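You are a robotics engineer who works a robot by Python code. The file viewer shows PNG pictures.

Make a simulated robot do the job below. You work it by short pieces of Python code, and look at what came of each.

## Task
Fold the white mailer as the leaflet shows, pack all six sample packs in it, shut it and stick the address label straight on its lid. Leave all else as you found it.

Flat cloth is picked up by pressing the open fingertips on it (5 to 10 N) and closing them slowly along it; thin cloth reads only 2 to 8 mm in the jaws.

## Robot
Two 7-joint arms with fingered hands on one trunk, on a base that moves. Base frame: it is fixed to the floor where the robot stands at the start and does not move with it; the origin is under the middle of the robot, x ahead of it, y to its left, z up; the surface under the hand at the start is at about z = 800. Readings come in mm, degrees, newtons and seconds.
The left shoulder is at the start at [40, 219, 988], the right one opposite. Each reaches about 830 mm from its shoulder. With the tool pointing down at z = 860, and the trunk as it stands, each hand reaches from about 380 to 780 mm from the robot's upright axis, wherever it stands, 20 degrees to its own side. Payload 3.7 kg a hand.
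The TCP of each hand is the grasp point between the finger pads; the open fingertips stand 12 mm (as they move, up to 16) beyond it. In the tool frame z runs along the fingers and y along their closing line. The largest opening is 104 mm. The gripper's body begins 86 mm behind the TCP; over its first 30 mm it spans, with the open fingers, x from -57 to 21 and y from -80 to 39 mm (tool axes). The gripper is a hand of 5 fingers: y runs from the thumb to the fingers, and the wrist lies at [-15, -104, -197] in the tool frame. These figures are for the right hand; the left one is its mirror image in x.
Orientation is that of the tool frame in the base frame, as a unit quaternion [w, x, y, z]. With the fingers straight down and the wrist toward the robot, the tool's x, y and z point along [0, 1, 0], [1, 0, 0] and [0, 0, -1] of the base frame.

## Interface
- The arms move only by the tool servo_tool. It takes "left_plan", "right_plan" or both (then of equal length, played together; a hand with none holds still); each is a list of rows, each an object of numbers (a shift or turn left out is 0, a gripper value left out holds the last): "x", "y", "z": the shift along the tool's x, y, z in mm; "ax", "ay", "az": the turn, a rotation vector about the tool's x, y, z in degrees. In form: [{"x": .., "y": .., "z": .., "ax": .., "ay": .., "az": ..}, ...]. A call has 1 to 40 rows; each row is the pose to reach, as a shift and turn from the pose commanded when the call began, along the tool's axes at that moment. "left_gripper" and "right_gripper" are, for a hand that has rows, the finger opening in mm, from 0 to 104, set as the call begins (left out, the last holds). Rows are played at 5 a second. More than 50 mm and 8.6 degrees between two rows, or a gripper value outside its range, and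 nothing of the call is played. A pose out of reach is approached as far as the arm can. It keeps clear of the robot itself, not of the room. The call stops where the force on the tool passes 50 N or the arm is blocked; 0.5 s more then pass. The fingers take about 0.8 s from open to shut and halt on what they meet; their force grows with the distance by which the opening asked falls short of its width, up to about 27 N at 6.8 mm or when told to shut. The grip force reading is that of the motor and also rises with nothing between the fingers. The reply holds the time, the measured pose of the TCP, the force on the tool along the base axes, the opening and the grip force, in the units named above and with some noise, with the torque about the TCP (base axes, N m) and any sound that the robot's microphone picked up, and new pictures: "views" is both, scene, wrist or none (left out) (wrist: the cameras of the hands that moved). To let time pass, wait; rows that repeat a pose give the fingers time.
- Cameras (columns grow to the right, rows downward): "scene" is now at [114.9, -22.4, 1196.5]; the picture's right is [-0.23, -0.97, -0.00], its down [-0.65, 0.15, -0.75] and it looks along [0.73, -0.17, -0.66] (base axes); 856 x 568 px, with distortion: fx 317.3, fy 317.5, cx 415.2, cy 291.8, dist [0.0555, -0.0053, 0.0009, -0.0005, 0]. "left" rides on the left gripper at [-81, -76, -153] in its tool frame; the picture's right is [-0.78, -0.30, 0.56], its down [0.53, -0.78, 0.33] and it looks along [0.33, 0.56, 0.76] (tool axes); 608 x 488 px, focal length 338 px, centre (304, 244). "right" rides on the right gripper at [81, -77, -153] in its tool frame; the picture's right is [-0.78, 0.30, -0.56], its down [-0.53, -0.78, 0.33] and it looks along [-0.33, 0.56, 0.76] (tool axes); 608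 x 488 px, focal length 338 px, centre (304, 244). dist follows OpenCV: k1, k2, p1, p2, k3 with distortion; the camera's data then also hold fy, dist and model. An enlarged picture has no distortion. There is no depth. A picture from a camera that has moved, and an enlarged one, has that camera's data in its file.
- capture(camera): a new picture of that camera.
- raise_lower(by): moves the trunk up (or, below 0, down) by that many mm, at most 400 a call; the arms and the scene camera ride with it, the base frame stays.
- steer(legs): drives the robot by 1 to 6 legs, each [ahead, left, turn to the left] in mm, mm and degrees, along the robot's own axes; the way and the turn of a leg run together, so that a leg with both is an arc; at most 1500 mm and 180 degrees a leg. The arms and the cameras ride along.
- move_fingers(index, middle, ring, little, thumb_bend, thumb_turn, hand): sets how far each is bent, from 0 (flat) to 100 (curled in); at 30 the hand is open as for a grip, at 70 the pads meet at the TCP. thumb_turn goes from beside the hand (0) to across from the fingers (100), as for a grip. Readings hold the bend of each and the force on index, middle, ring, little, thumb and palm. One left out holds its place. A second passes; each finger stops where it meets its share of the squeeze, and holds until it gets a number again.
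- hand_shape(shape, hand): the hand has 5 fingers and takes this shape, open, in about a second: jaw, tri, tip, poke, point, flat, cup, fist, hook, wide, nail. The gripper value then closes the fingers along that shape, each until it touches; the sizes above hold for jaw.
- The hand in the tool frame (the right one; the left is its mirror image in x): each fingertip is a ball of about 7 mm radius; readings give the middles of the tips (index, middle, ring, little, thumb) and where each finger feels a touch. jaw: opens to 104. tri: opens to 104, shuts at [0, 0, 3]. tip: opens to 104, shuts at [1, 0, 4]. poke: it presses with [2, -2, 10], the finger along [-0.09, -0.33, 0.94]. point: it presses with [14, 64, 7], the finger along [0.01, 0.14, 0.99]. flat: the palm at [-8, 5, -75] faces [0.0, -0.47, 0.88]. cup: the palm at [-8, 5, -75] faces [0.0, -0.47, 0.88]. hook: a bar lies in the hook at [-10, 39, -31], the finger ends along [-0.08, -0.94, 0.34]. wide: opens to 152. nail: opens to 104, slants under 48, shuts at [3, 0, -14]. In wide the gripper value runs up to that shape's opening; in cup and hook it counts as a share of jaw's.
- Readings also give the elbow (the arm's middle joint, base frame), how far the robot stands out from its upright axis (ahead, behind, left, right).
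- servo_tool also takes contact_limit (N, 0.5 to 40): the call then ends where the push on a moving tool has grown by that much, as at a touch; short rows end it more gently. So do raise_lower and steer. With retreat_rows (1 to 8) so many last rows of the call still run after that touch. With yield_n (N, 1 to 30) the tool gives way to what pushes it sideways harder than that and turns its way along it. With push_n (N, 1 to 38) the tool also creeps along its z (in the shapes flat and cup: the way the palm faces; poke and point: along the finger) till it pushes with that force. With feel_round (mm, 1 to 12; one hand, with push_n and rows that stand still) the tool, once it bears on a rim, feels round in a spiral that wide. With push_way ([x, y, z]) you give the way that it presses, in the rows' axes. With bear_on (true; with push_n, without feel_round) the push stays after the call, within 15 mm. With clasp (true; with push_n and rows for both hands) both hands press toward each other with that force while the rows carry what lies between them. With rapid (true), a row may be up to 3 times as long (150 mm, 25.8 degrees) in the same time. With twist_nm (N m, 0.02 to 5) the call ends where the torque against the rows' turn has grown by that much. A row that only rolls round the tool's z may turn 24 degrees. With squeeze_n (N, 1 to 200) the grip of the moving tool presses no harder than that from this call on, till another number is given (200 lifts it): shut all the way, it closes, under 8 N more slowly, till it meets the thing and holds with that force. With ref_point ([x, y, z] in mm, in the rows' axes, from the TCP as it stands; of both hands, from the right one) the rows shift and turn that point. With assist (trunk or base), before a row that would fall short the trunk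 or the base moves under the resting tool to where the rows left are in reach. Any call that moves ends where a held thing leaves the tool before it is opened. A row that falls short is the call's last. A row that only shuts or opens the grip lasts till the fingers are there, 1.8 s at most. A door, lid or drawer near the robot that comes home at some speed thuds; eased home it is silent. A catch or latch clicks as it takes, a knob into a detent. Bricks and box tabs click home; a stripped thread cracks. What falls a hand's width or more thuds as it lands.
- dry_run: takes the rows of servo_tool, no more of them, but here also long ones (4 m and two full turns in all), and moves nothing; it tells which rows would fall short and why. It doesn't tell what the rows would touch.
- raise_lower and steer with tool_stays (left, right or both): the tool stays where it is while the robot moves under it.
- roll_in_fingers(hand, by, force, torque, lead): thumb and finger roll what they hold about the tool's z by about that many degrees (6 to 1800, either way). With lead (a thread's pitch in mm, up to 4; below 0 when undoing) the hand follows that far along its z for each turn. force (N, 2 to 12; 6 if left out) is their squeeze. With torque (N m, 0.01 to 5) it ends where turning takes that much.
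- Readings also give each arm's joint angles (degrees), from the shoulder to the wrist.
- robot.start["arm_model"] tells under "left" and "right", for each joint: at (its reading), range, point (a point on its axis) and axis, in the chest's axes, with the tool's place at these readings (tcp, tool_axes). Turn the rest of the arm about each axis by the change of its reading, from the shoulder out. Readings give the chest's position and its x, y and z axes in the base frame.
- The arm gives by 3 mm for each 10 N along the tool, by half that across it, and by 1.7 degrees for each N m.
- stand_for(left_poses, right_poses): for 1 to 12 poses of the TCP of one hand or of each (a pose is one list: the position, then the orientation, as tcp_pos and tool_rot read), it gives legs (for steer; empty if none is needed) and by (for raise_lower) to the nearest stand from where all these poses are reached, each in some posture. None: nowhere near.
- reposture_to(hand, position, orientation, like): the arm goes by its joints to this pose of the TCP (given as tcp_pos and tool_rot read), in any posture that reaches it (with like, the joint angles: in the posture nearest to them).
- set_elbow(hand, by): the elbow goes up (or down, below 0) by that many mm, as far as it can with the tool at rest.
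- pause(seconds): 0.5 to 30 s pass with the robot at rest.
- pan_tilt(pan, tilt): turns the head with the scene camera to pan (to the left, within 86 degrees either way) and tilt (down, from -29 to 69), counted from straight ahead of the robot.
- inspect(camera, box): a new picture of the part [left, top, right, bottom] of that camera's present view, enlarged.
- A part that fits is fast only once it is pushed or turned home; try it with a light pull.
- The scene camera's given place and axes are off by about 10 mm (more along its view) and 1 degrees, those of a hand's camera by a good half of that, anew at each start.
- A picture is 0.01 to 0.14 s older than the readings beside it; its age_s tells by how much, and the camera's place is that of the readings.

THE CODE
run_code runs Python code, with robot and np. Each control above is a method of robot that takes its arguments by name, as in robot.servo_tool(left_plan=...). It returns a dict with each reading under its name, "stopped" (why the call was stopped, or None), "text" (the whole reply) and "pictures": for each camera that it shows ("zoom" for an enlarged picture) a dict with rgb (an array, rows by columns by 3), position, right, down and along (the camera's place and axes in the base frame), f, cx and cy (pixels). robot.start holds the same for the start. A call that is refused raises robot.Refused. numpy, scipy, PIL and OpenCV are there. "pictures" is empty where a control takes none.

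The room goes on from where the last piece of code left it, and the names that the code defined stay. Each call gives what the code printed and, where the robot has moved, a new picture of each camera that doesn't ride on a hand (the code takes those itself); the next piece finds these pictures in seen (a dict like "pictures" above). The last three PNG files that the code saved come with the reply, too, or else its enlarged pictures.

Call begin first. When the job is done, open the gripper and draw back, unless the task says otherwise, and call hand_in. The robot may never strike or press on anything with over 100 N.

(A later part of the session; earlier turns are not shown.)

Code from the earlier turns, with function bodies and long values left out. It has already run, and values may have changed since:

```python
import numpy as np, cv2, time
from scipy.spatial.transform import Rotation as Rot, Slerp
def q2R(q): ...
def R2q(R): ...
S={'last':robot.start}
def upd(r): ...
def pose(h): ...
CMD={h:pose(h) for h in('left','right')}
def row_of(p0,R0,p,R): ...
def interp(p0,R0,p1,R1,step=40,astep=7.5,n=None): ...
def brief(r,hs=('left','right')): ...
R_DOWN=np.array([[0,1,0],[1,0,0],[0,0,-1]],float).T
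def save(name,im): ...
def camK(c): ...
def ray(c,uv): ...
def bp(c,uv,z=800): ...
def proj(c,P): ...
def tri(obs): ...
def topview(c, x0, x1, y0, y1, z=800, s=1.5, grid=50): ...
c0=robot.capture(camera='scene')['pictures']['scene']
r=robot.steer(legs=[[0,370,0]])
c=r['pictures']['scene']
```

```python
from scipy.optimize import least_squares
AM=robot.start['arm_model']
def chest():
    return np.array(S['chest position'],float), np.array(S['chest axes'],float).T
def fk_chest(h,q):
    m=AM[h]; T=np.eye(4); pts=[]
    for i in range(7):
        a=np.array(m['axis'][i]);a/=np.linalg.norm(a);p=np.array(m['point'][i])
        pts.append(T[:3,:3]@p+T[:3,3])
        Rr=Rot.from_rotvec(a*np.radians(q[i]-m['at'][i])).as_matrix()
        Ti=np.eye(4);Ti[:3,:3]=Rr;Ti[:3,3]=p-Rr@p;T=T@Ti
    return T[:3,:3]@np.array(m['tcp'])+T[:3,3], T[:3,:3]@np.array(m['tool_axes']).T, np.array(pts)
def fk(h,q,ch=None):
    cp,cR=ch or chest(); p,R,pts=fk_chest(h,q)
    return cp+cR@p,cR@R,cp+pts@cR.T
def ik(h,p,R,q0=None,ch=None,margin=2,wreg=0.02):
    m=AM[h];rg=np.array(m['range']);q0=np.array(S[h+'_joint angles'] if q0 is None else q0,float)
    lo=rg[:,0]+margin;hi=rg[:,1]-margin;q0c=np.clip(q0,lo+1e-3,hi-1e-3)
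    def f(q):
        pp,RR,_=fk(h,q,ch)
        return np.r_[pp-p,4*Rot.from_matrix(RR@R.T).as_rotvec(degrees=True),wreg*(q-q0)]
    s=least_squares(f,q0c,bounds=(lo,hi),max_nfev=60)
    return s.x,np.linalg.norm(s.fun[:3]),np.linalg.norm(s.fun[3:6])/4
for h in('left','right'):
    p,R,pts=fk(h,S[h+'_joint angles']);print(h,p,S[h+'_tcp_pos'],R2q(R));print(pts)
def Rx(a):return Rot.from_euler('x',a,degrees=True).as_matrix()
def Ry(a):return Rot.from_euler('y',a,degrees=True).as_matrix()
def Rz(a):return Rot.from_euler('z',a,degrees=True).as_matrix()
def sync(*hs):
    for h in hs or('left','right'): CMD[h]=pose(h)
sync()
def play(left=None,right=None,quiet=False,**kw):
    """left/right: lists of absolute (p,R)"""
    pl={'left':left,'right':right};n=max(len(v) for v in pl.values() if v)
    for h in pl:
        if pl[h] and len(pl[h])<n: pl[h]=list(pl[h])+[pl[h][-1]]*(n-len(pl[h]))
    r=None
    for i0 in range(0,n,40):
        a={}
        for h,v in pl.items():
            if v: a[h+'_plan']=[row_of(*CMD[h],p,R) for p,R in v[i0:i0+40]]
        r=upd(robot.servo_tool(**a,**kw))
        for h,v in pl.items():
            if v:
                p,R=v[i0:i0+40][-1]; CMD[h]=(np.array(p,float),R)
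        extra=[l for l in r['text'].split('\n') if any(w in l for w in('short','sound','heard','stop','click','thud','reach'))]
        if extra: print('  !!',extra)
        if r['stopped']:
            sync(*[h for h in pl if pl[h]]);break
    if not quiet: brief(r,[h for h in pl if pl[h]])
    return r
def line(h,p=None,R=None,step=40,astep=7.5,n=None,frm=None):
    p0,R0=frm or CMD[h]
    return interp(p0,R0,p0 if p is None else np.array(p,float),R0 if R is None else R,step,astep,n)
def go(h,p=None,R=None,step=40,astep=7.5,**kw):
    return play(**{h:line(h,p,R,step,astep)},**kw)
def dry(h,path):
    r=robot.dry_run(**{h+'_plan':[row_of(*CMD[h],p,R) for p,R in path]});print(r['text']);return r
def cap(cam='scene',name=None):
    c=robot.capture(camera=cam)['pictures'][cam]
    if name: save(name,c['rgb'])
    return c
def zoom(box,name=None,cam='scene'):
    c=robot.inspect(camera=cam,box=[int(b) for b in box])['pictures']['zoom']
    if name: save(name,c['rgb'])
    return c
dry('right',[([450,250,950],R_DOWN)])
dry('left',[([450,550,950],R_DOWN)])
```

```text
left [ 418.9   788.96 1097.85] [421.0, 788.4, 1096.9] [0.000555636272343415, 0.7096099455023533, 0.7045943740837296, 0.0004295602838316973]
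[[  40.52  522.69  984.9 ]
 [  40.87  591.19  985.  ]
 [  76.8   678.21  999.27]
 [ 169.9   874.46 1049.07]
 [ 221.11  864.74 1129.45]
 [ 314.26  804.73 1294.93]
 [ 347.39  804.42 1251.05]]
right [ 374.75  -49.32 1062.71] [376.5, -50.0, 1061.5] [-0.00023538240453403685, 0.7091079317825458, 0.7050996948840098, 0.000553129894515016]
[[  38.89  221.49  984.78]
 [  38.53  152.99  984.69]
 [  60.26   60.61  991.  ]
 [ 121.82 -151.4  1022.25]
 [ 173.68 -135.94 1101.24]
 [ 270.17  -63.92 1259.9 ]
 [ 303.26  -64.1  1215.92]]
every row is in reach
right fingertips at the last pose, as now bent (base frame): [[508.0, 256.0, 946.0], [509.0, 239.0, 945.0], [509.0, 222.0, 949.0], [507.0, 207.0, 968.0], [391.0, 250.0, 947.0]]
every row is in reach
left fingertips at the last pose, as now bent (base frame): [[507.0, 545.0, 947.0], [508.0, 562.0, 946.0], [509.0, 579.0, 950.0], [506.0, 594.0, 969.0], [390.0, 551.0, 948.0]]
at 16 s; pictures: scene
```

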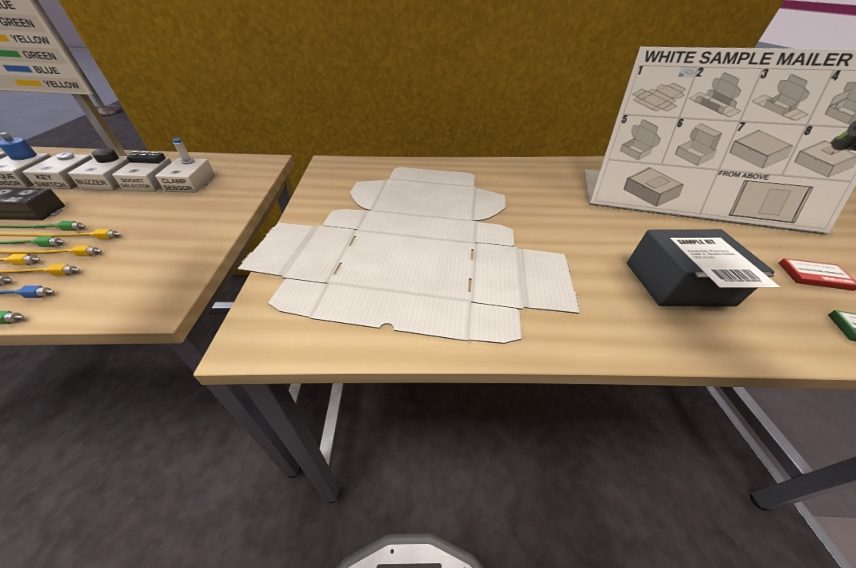

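```python
r=go('right',[430,370,960],Rz(60)@R_DOWN)
print(S['right_joint angles'],S['right_elbow'])
r=upd(robot.pan_tilt(pan=-10,tilt=30))
ims=[]
for sh in ['jaw','nail','poke','point','flat','tip']:
    r=upd(robot.hand_shape(shape=sh,hand='right'))
    print(sh,r['right_fingertips'],r['right_bend'],r['right_width'])
    c=zoom([230,130,600,420]); ims.append(cv2.resize(c['rgb'],None,fx=.7,fy=.7,interpolation=cv2.INTER_AREA))
save('a.png',np.vstack([np.hstack(ims[:2]),np.hstack(ims[2:4]),np.hstack(ims[4:])]))
```

```text
t=18.4 stopped=None
 right p=[432.4, 374.8, 959.4] q=[-0.002, 0.257, 0.966, -0.003] F=[-0.4, 0.4, 0.3] w=103.7 ff=[0.0, 0.0, 0.0, 0.0, 0.0, 0.1]
[93.5, 26.2, -61.1, 103.2, -90.8, 83.8, -162.3] [329.5, 25.7, 1014.3]
jaw [[5.2, 58.0, 3.1], [-10.8, 58.4, 4.0], [-27.9, 59.0, 0.5], [-42.9, 56.7, -19.1], [-0.3, -59.0, 1.7]] [30.0, 30.0, 30.0, 30.0, 30.0, 97.0] 103.7
nail [[-0.2, 58.4, 3.3], [-8.7, -2.4, -44.9], [-25.4, -6.9, -53.2], [-37.5, -10.7, -57.1], [-0.3, -59.0, 1.7]] [30.0, 92.0, 94.0, 93.0, 30.0, 97.0] 103.5
poke [[2.0, 5.2, 4.0], [-9.0, -3.0, -44.0], [-25.0, -7.0, -51.6], [-37.7, -9.1, -58.5], [10.2, 0.5, -38.0]] [69.0, 91.0, 92.0, 93.0, 100.0, 95.0] 0.1
point [[14.1, 63.1, 0.1], [-9.9, -8.0, -52.4], [-25.1, -9.0, -58.9], [-38.0, -10.7, -60.7], [17.7, 32.5, -25.8]] [28.0, 96.0, 97.0, 96.0, 100.0, 59.0] 0.1
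flat [[11.8, 94.4, -21.9], [-10.6, 103.5, -15.3], [-32.3, 89.2, -15.3], [-56.4, 65.5, -28.0], [42.8, 56.1, -48.4]] [0.0, 2.0, 8.0, 15.0, 32.0, 17.0] 0.1
tip [[1.1, 57.7, 3.3], [-11.2, -2.9, -43.0], [-24.6, -7.3, -49.8], [-37.3, -9.5, -57.3], [9.5, -53.3, 3.7]] [30.0, 91.0, 92.0, 93.0, 32.0, 91.0] 99.1
at 26 s; pictures: scene, a.png
```

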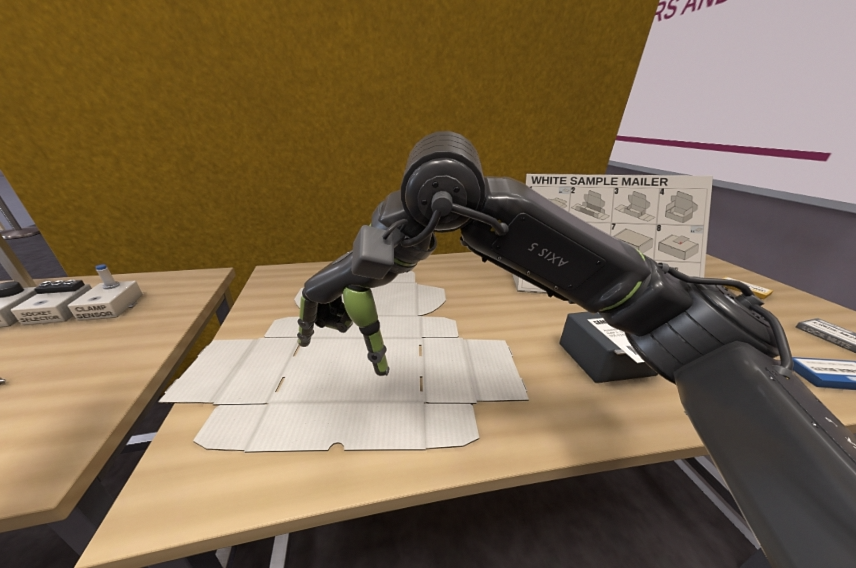

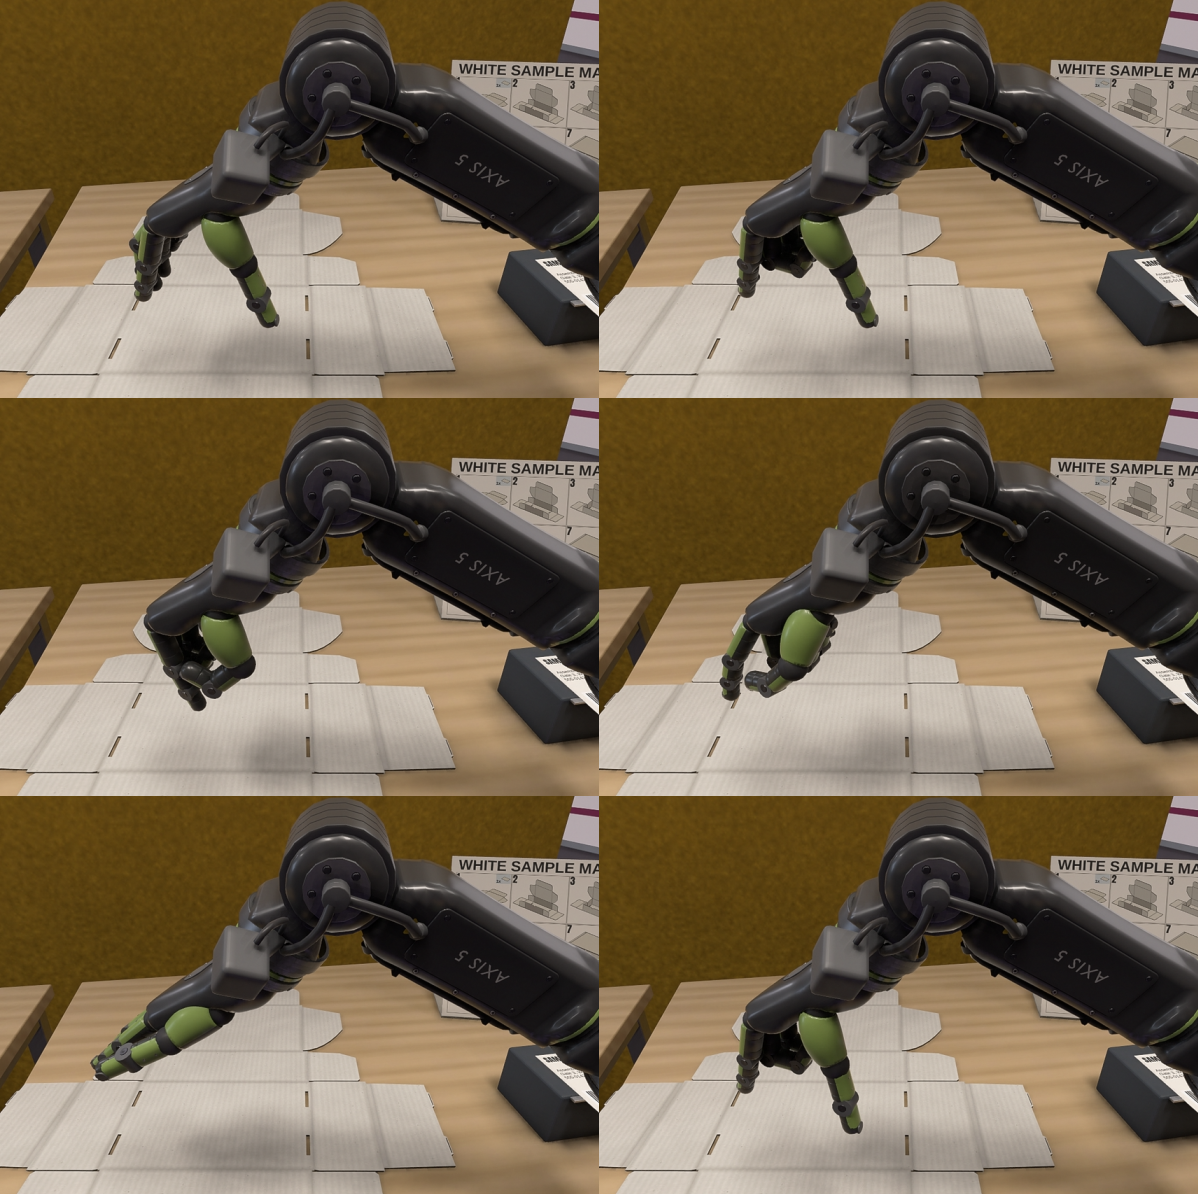

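```python
sync()
r=upd(robot.hand_shape(shape='nail',hand='right'))
r=go('right',[400,400,1000],Rz(85)@R_DOWN)
ims=[]
for w in [60,46,30,15,5,0]:
    r=play(right=[CMD['right']]*3,right_gripper=w,quiet=True)
    print(w,r['right_fingertips'],r['right_bend'],r['right_width'],r['right_tcp_pos'])
    c=cap(); u=proj(c,pose('right')[0])
    c=zoom([u[0]-75,u[1]-70,u[0]+75,u[1]+30]); ims.append(cv2.resize(c['rgb'],(600,400),interpolation=cv2.INTER_AREA))
save('a.png',np.vstack([np.hstack(ims[:2]),np.hstack(ims[2:4]),np.hstack(ims[4:])]))
cap('right','b.png');
```

```text
!! ['right hand out of reach, approached as far as the arm can: row 3 (row 3: joint 7 at its end (1 is at the shoulder); short by 15.0 mm and 7.0 degrees)']
t=29.3 stopped=None
 right p=[414.5, 382.7, 979.3] q=[0.001, 0.158, 0.987, -0.001] F=[0.3, 0.0, 0.0] w=94.9 ff=[0.1, 0.0, 0.0, 0.0, 0.0, 0.0]
60 [[-0.1, 37.5, -5.1], [-8.5, -3.7, -46.5], [-24.4, -6.8, -55.3], [-36.3, -8.1, -62.1], [0.2, -38.5, -5.5]] [50.0, 93.0, 95.0, 96.0, 38.0, 100.0] 60.2 [414.5, 382.6, 979.5]
46 [[1.2, 30.3, -13.8], [-8.5, -3.7, -46.5], [-24.4, -6.8, -55.3], [-37.3, -7.8, -61.6], [0.5, -30.9, -13.8]] [61.0, 93.0, 95.0, 96.0, 40.0, 100.0] 44.2 [414.5, 382.6, 979.5]
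30 [[2.1, 21.5, -13.3], [-8.5, -3.7, -46.5], [-24.4, -6.8, -55.3], [-35.5, -7.9, -60.8], [2.3, -22.6, -15.5]] [70.0, 93.0, 95.0, 96.0, 50.0, 100.0] 30.4 [414.5, 382.6, 979.5]
15 [[3.3, 15.0, -12.2], [-8.5, -3.7, -46.5], [-24.4, -6.8, -55.3], [-35.5, -7.9, -60.8], [3.4, -16.2, -14.8]] [73.0, 93.0, 95.0, 96.0, 50.0, 100.0] 14.6 [414.5, 382.6, 979.5]
5 [[4.0, 8.3, -13.7], [-8.5, -3.7, -46.5], [-24.4, -6.8, -55.3], [-35.3, -8.0, -62.0], [1.7, -10.1, -15.4]] [75.0, 93.0, 95.0, 96.0, 50.0, 100.0] 4.7 [414.5, 382.6, 979.5]
0 [[4.1, 5.1, -14.2], [-8.3, -4.4, -53.7], [-25.2, -7.7, -61.9], [-36.0, -8.0, -68.2], [2.2, -4.7, -14.3]] [76.0, 97.0, 99.0, 100.0, 52.0, 100.0] 0.0 [414.5, 382.6, 979.5]
at 38 s; pictures: scene, a.png, b.png
```

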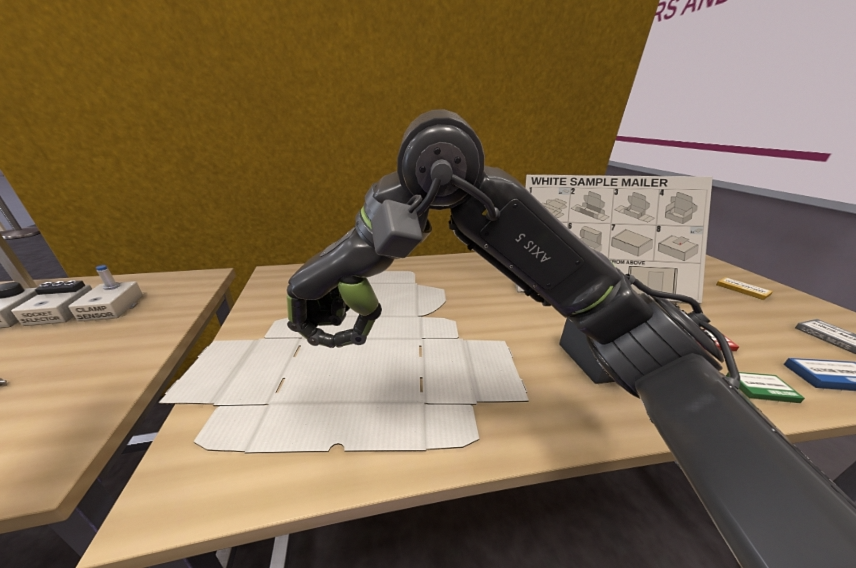

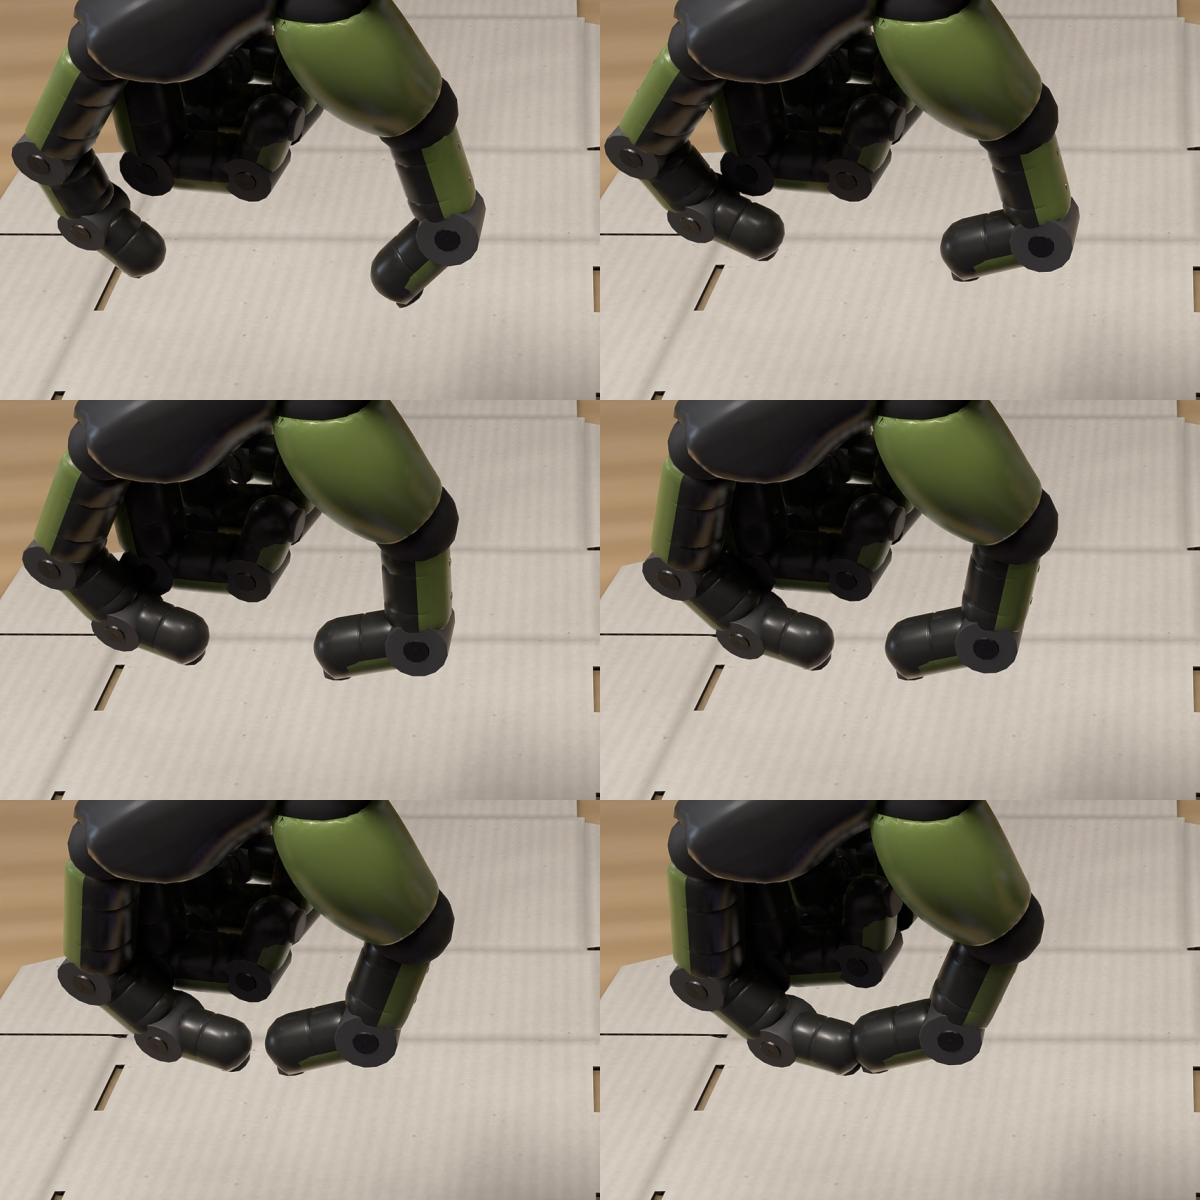

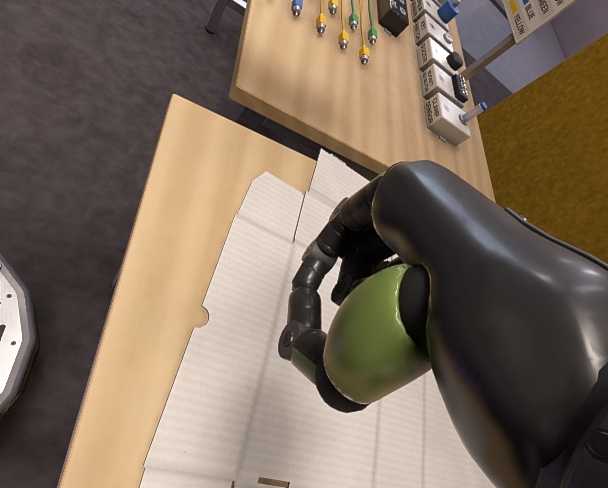

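```python
sync()
r=upd(robot.hand_shape(shape='jaw',hand='right'))
r=go('right',[400,200,1020],Rz(10)@R_DOWN)
q=np.array(S['right_joint angles']);print(q)
q2=q.copy();q2[4]+=180;q2[5]*=-1;q2[6]+=180
print(q2,fk('right',q2)[0],R2q(fk('right',q2)[1]))
print(ik('right',*pose('right'),q0=q2))
r=go('left',[400,560,1020],Rz(-10)@R_DOWN);print(S['left_joint angles'])
```

```text
t=41.2 stopped=None
 right p=[398.8, 202.6, 1020.8] q=[-0.002, 0.643, 0.766, 0.003] F=[0.0, 0.0, -0.8] w=98.3 ff=[0.0, 0.1, 0.0, 0.0, 0.0, 0.0]
[ 108.5   49.6  -61.6  118.5  -90.9  102.1 -121.8]
[ 108.5   49.6  -61.6  118.5   89.1 -102.1   58.2] [ 396.85  203.65 1021.18] [-0.0015589182234804926, 0.6431391301421135, 0.765740198534179, 0.003402558280789307]
(array([ 108.33,   49.68,  -61.68,  118.17,   88.93, -101.95,   57.74]), np.float64(6.958203044945589e-05), np.float64(1.5495580330823808e-05))
t=43.7 stopped=None
 left p=[396.8, 560.3, 1018.5] q=[0.0, 0.766, 0.643, -0.003] F=[-0.1, -0.1, -0.9] w=103.7 ff=[0.1, 0.0, 0.1, 0.0, 0.0, 0.1]
[106.9, 52.7, -58.9, 119.6, 89.7, -103.7, 56.3]
at 44 s; pictures: scene
```

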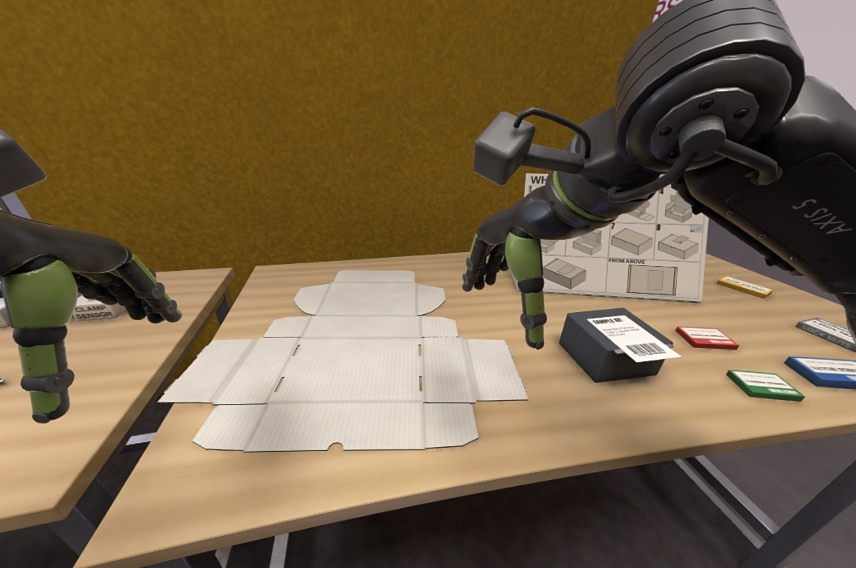

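```python
try:
    r=upd(robot.reposture_to(hand='right',position=[420,150,1020],orientation=R2q(R_DOWN),like=[108,55,-61,115,89,-102,40]));brief(r);print(S['right_joint angles'],S['right_elbow'])
except robot.Refused as e: print(e)
sync()
r=upd(robot.pan_tilt(pan=0,tilt=42))
```

```text
t=50.0 stopped=None
 left p=[396.6, 560.1, 1019.0] q=[0.0, 0.766, 0.643, -0.002] F=[0.0, -0.5, -0.2] w=103.7 ff=[0.0, 0.0, 0.1, 0.0, 0.0, 0.0]
 right p=[419.0, 149.7, 1021.2] q=[0.0, 0.706, 0.708, 0.003] F=[-0.1, 0.2, -0.4] w=98.2 ff=[0.0, 0.0, 0.1, 0.1, 0.1, 0.1]
[119.3, 57.0, -77.3, 116.3, 88.9, -97.0, 58.6] [200.5, -103.1, 1085.1]
at 51 s; pictures: scene
```

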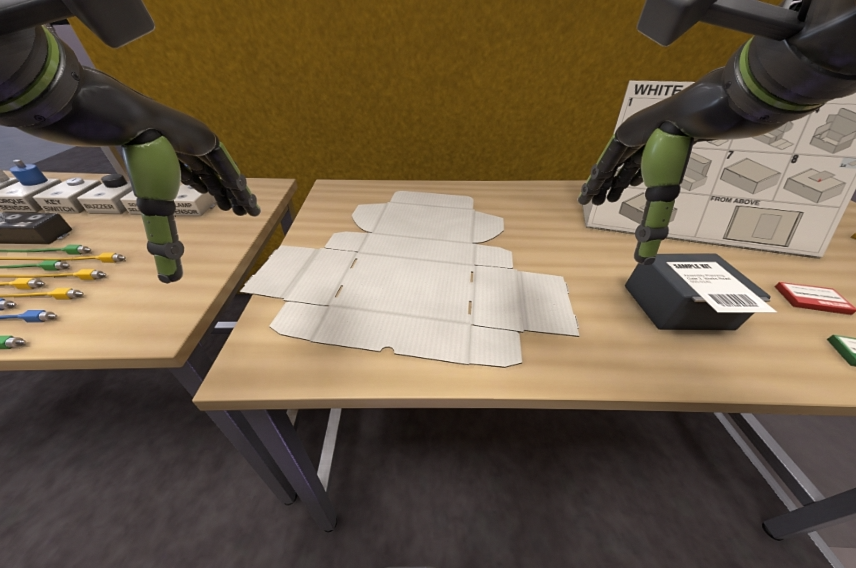

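```python
views=[]
def grab(cam):
    c=cap(cam); c['cam']=cam
    views.append(c); return c
for h in('left','right'): upd(robot.hand_shape(shape='fist',hand=h))
go('left',[420,720,1030],R_DOWN,quiet=True)
ims=[]
for p,R in [([450,250,960],R_DOWN),([480,300,930],Rz(40)@R_DOWN),([560,150,930],Rz(60)@R_DOWN),([560,330,950],Rz(-20)@R_DOWN),([480,330,920],Ry(-25)@R_DOWN),([560,300,920],Rx(25)@R_DOWN),([520,250,930],Rz(20)@Ry(15)@R_DOWN)]:
    go('right',p,R,quiet=True); sync('right'); upd(robot.pause(seconds=0.5)); ims.append(grab('right')['rgb'])
go('right',[420,20,1030],R_DOWN,quiet=True); sync('right')
ims.append(ims[-1]*0)
save('a.png',cv2.resize(np.vstack([np.hstack(ims[:4]),np.hstack(ims[4:])]),None,fx=.7,fy=.7,interpolation=cv2.INTER_AREA))
ims=[]
for p,R in [([450,530,960],R_DOWN),([480,480,930],Rz(-40)@R_DOWN),([600,600,930],Rz(-60)@R_DOWN),([560,450,950],Rz(20)@R_DOWN),([480,450,920],Ry(-25)@R_DOWN),([560,480,920],Rx(-25)@R_DOWN),([520,530,930],Rz(-20)@Ry(15)@R_DOWN)]:
    go('left',p,R,quiet=True); sync('left'); upd(robot.pause(seconds=0.5)); ims.append(grab('left')['rgb'])
go('left',[420,720,1030],R_DOWN,quiet=True); sync('left')
ims.append(ims[-1]*0)
save('b.png',cv2.resize(np.vstack([np.hstack(ims[:4]),np.hstack(ims[4:])]),None,fx=.7,fy=.7,interpolation=cv2.INTER_AREA))
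```

```text
at 93 s; pictures: scene, a.png, b.png
```

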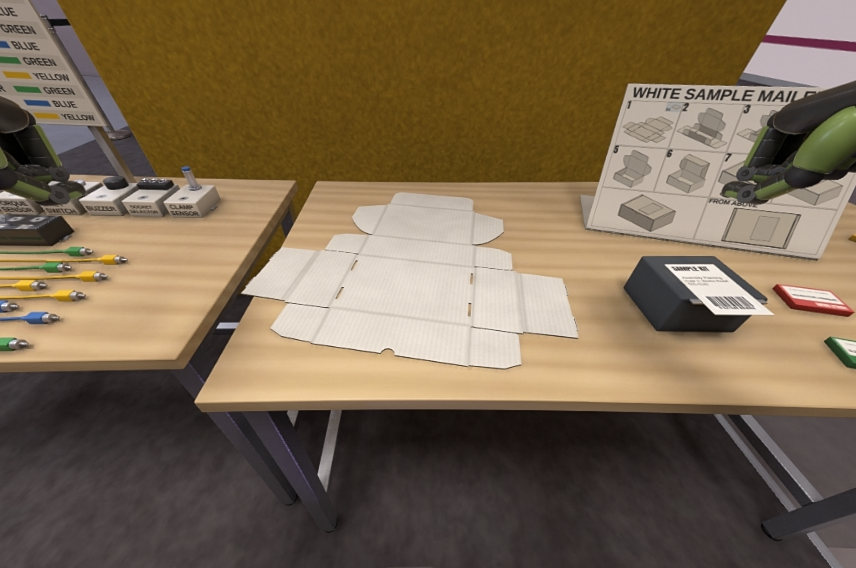

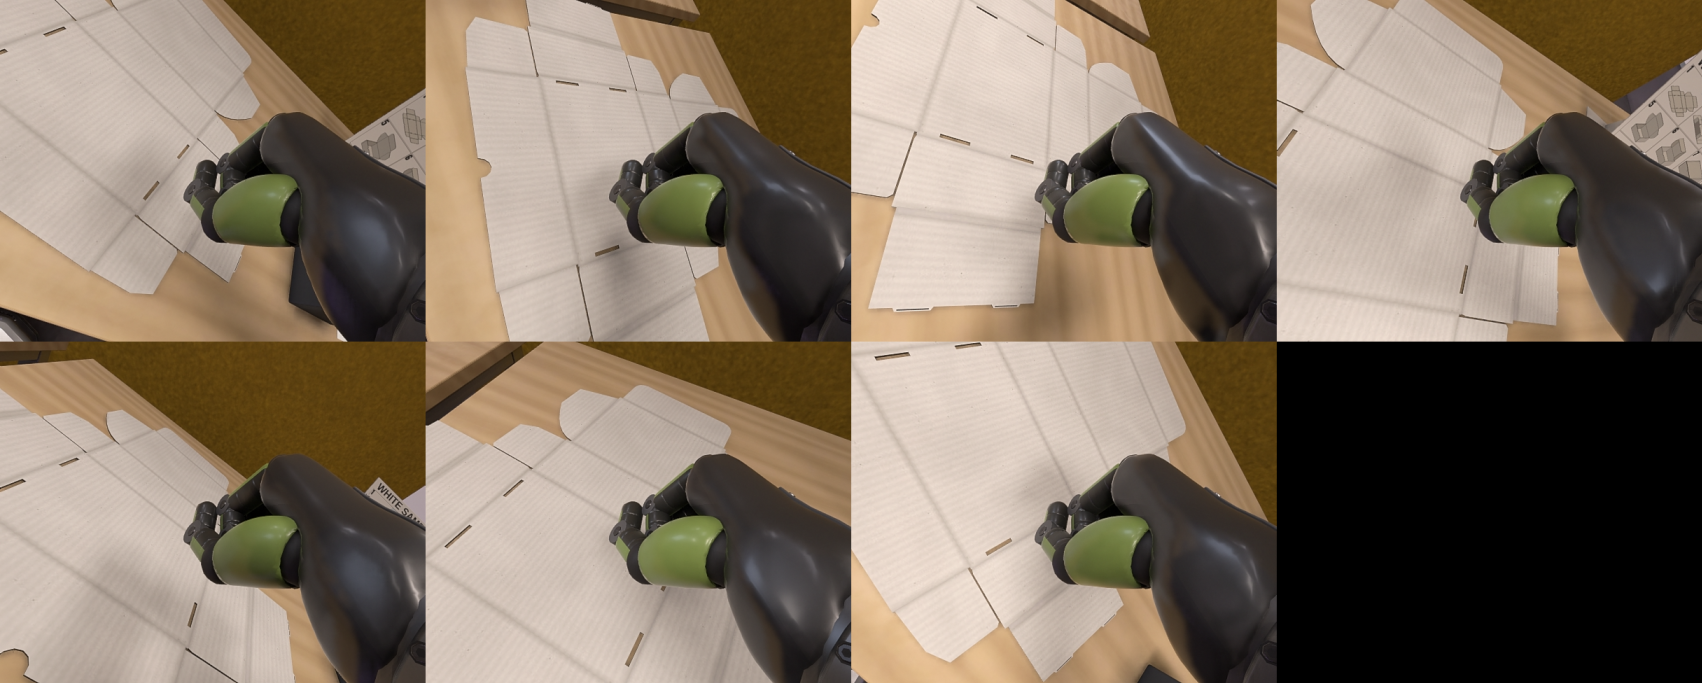

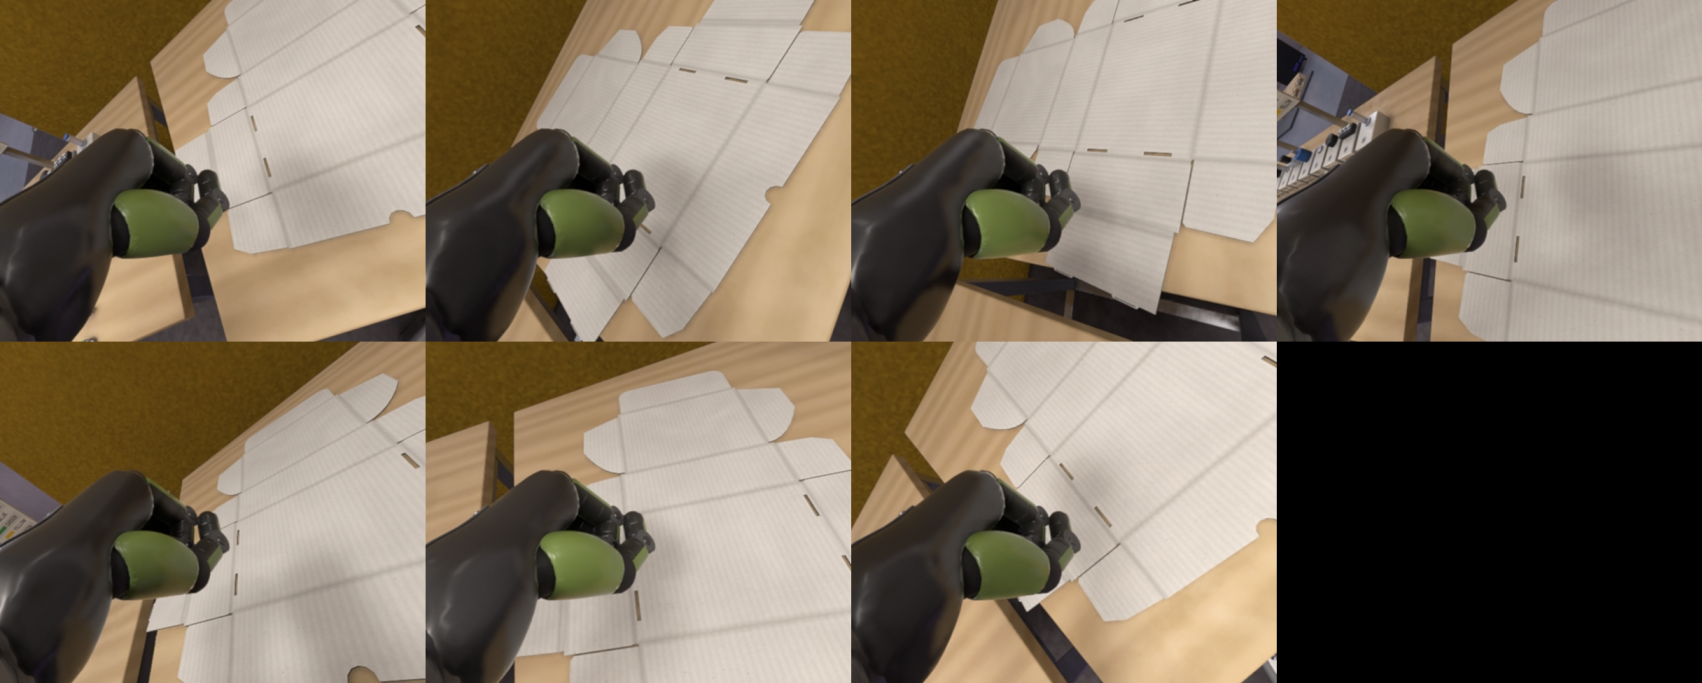

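```python
for pan,tilt in [(25,50),(-25,35),(0,60),(0,42)]:
    upd(robot.pan_tilt(pan=pan,tilt=tilt)); upd(robot.pause(seconds=0.5))
    c=cap(); uv=proj(c,[[390,700,800],[390,80,800],[1000,450,800],[1000,200,800],[700,700,800],[600,80,800]])
    c=zoom([max(0,uv[:,0].min()-5),max(0,uv[:,1].min()-5),min(856,uv[:,0].max()+5),min(568,uv[:,1].max()+5)]); c['cam']='scene'; views.append(c)
SC=2.0;X0,X1,Y0,Y1=330,1050,40,740
tops=[cv2.cvtColor(topview(c,X0,X1,Y0,Y1,z=801,s=SC,grid=0),cv2.COLOR_RGB2GRAY) for c in views]
save('a.png',topview(views[-2],X0,X1,Y0,Y1,z=801,s=1.5))
save('b.png',np.vstack([np.hstack([cv2.resize(t,None,fx=.2,fy=.2,interpolation=cv2.INTER_AREA) for t in tops[i:i+6]]) for i in(0,6,12)]))
```

```text
at 101 s; pictures: scene, a.png, b.png
```

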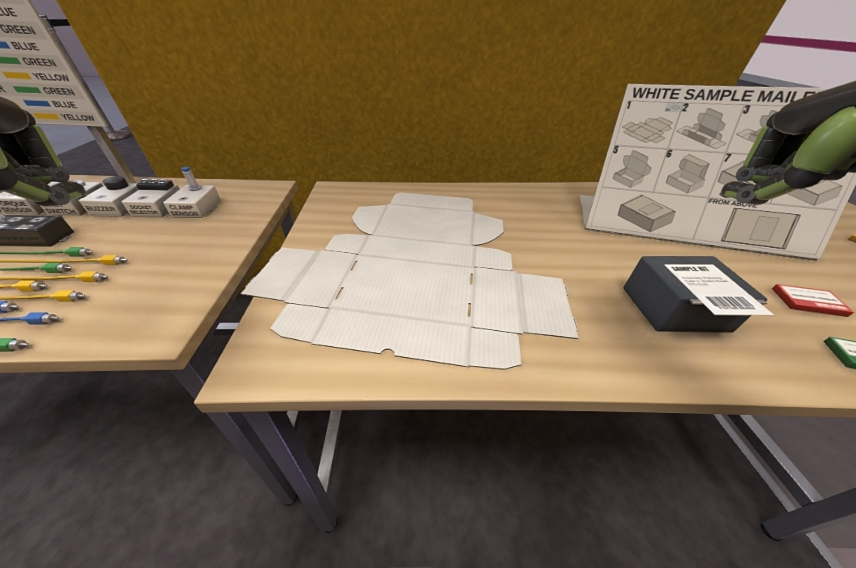

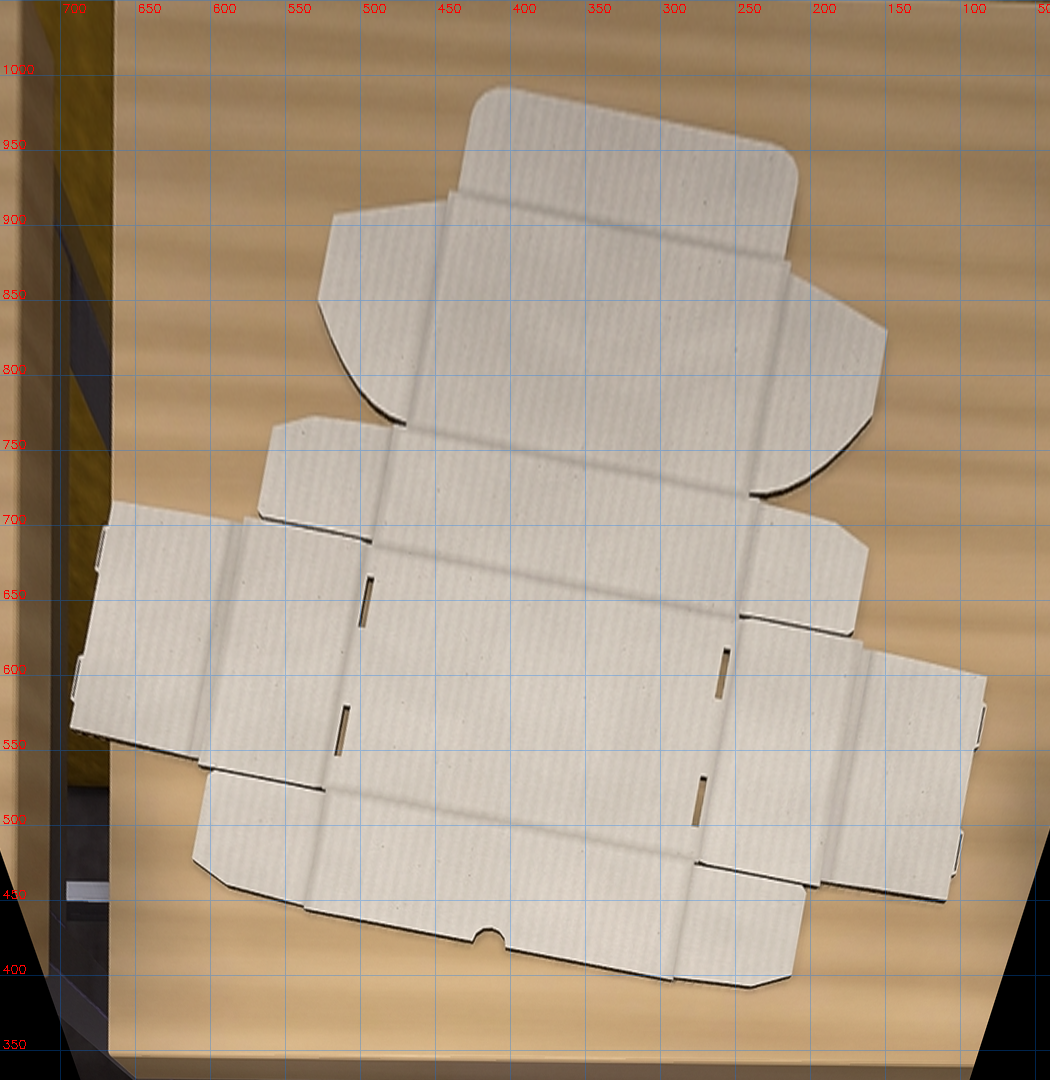

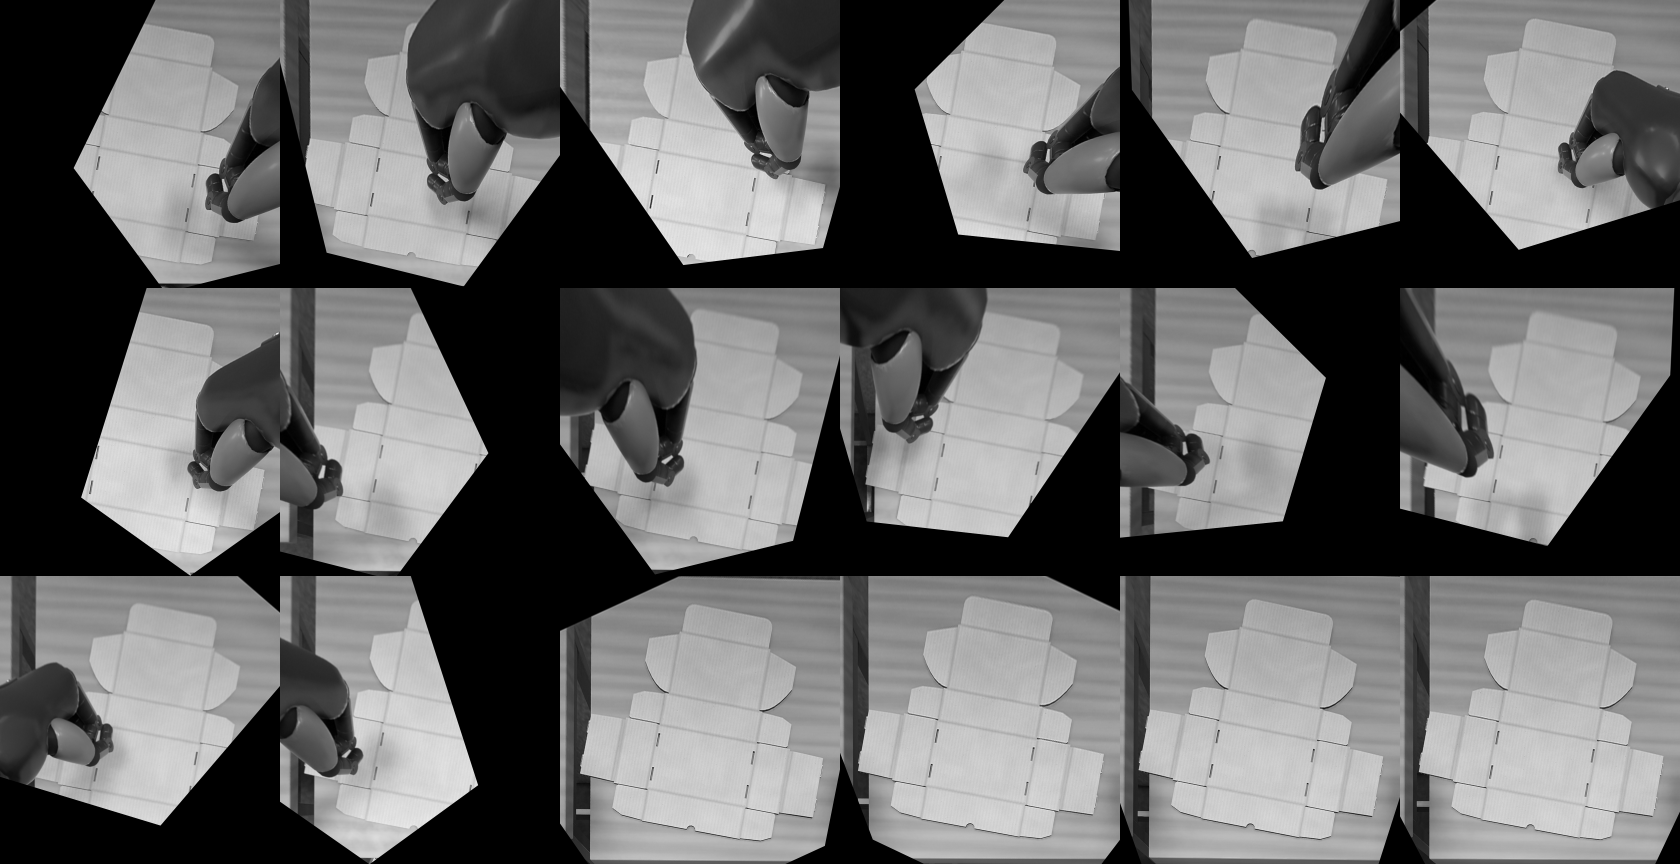

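```python
kp_px=dict(slotLB=(366,601),slotLF=(342,731),slotRB=(723,673),slotRF=(700,801),notch=(489,935),earFL=(205,868),earFR=(775,982),earBL=(290,421),earBR=(853,535),
 inFR=(945,900),inBR=(986,677),wingL=(333,214),wingR=(887,329),tuckL=(487,97),tuckR=(789,155),cBL=(373,543),cBR=(739,616),cFL=(325,790),cFR=(696,863),hingeL=(400,425),hingeR=(757,496),lidL=(449,195),lidR=(789,265),jFR=(812,886),jBR=(857,638),jBL=(255,517))
KP={k:np.array([1050-v/1.5,740-u/1.5]) for k,(u,v) in kp_px.items()}
def feat(c,z=801):
    t=topview(c,X0,X1,Y0,Y1,z=z,s=SC,grid=0)[...,2].astype(np.float32)
    return cv2.GaussianBlur(t,(0,0),1.5)
def match_all(vs,z=801,sr=36):
    F=[feat(c,z) for c in vs];ref=F[-2];obs=[]
    for k,(x,y) in KP.items():
        v=int((X1-x)*SC);u=int((Y1-y)*SC);w=44
        T=ref[v-w:v+w,u-w:u+w]
        for i,f in enumerate(F):
            if v-w-sr<0 or u-w-sr<0: continue
            Wd=f[v-w-sr:v+w+sr,u-w-sr:u+w+sr]
            m=cv2.matchTemplate(Wd,T,cv2.TM_CCOEFF_NORMED);_,mx,_,(a,b)=cv2.minMaxLoc(m)
            if mx<0.72 or a in(0,m.shape[1]-1) or b in(0,m.shape[0]-1):continue
            if (Wd[b:b+2*w,a:a+2*w]<25).mean()>0.02: continue
            da=.5*(m[b,a-1]-m[b,a+1])/(m[b,a-1]-2*m[b,a]+m[b,a+1]);db=.5*(m[b-1,a]-m[b+1,a])/(m[b-1,a]-2*m[b,a]+m[b+1,a])
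            P=[X1-(v+b+db-sr)/SC,Y1-(u+a+da-sr)/SC,z]
            obs.append((k,i,proj(vs[i],P),mx))
    return obs
obs=match_all(views);print(len(obs),np.bincount([o[1] for o in obs]))
CAL={k:np.zeros(6) for k in('scene','left','right')}
def corr(c,x=None,cam=None):
    x=CAL[cam or c['cam']] if x is None else x
    K,d,Rc,p=camK(c);R2=Rot.from_rotvec(x[3:],degrees=True).as_matrix()@Rc
    o=dict(c);o['position']=p+Rc.T@x[:3];o['right'],o['down'],o['along']=R2;return o
names=list(KP)
def ba(obs):
    def f(x):
        cal={k:x[6*i:6*i+6] for i,k in enumerate(('scene','left','right'))};z=x[18];P=x[19:].reshape(-1,2)
        cs=[corr(c,cal[c['cam']]) for c in views];res=[]
        for k,i,uv,m in obs:
            res.append((proj(cs[i],np.r_[P[names.index(k)],z])-uv)*338/cs[i]['f'])
        return np.r_[np.ravel(res),x[:18]/np.tile([10,10,10,1,1,1],3)*.5]
    x0=np.r_[np.zeros(18),801,np.ravel([KP[k] for k in names])]
    s=least_squares(f,x0,loss='soft_l1',f_scale=.7,max_nfev=25);return s
s=ba(obs);print(s.x[:18].reshape(3,6),s.x[18]);e=s.fun[:-18].reshape(-1,2);print(np.median(np.linalg.norm(e,axis=1)),np.percentile(np.linalg.norm(e,axis=1),90))
for i,k in enumerate(('scene','left','right')):CAL[k]=s.x[6*i:6*i+6]
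```

```text
263 [14 15 15  7 12 11  6 10 14 11 10 12 13  9 26 26 26 26]
[[ 2.86  2.95  2.71 -0.14 -0.88 -0.06]
 [ 0.3  -3.07 -0.73  0.03 -0.46 -0.04]
 [ 7.72  3.69  5.17  0.57  0.19 -0.35]] 803.9057660068054
0.28370239473838144 1.1682818408143656
at 101 s; pictures: none, as the robot has not moved
```

```python
def cap(cam='scene',name=None):
    c=corr(robot.capture(camera=cam)['pictures'][cam],cam=cam)
    if name: save(name,c['rgb'])
    return c
def zoom(box,name=None,cam='scene'):
    W,H=(856,568) if cam=='scene' else (608,488)
    box=[int(np.clip(box[0],0,W-20)),int(np.clip(box[1],0,H-20)),int(np.clip(box[2],20,W)),int(np.clip(box[3],20,H))]
    c=corr(robot.inspect(camera=cam,box=box)['pictures']['zoom'],cam=cam)
    if name: save(name,c['rgb'])
    return c
PP=dict(zip(names,s.x[19:].reshape(-1,2)))
for k in PP: print(k,PP[k])
O=np.mean([PP[k] for k in('slotLB','slotLF','slotRB','slotRF')],0)
d=(PP['slotLB']+PP['slotLF']-PP['slotRB']-PP['slotRF'])/2;TH=np.degrees(np.arctan2(-d[0],d[1]));print(O,TH,np.linalg.norm(d))
def planeview(c,org,R,u0,u1,v0,v1,s=2,grid=20):
    # up=+u (R[:,0]), left=+v (R[:,1])
    H=int((u1-u0)*s);W=int((v1-v0)*s)
    U,V=np.meshgrid(u1-(np.arange(H)+.5)/s,v1-(np.arange(W)+.5)/s,indexing='ij')
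    P=np.array(org,float)+U.reshape(-1,1)*R[:,0]+V.reshape(-1,1)*R[:,1]
    uv=proj(c,P).reshape(H,W,2).astype(np.float32)
    im=cv2.remap(np.ascontiguousarray(c['rgb']),uv[...,0],uv[...,1],cv2.INTER_CUBIC)
    if grid:
        ov=im.copy()
        for x in range(int(np.ceil(u0/grid)*grid),int(u1)+1,grid):
            v=int(round((u1-x)*s));cv2.line(ov,(0,v),(W,v),(0,120,255),1)
            for I in(im,ov):cv2.putText(I,str(x),(2,v-2),0,.35,(255,0,0),1)
        for y in range(int(np.ceil(v0/grid)*grid),int(v1)+1,grid):
            u=int(round((v1-y)*s));cv2.line(ov,(u,0),(u,H),(0,120,255),1)
            for I in(im,ov):cv2.putText(I,str(y),(u+2,12),0,.35,(255,0,0),1)
        im=cv2.addWeighted(im,.75,ov,.25,0)
    return im
save('a.png',planeview(corr(views[-2]),[*O,803.9],Rz(TH),-180,420,-310,310,s=2))
save('b.png',planeview(corr(views[2]),[*O,803.9],Rz(TH),-170,120,-310,-80,s=4,grid=10))
```

```text
slotLB [639.94 481.27]
slotLF [554.52 497.76]
slotRB [594.58 247.2 ]
slotRF [509.68 263.39]
notch [421.62 402.96]
earFL [464.37 587.73]
earFR [390.3  215.14]
earBL [757.94 530.17]
earBR [687.76 159.96]
inFR [445.05 100.97]
inBR [593.42  72.59]
wingL [894.54 501.03]
wingR [824.72 135.95]
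tuckL [973.8  399.93]
tuckR [939.12 200.31]
cBL [677.97 476.69]
cBR [632.82 236.66]
cFL [515.98 509.26]
cFR [469.52 266.22]
hingeL [756.   458.44]
hingeR [712.29 223.92]
lidL [907.91 425.6 ]
lidR [866.17 200.64]
jFR [454.44 190.09]
jBR [618.98 158.27]
jBL [694.68 553.38]
[574.68 372.41] -10.89878128789513 238.5185025966968
at 101 s; pictures: a.png, b.png
```

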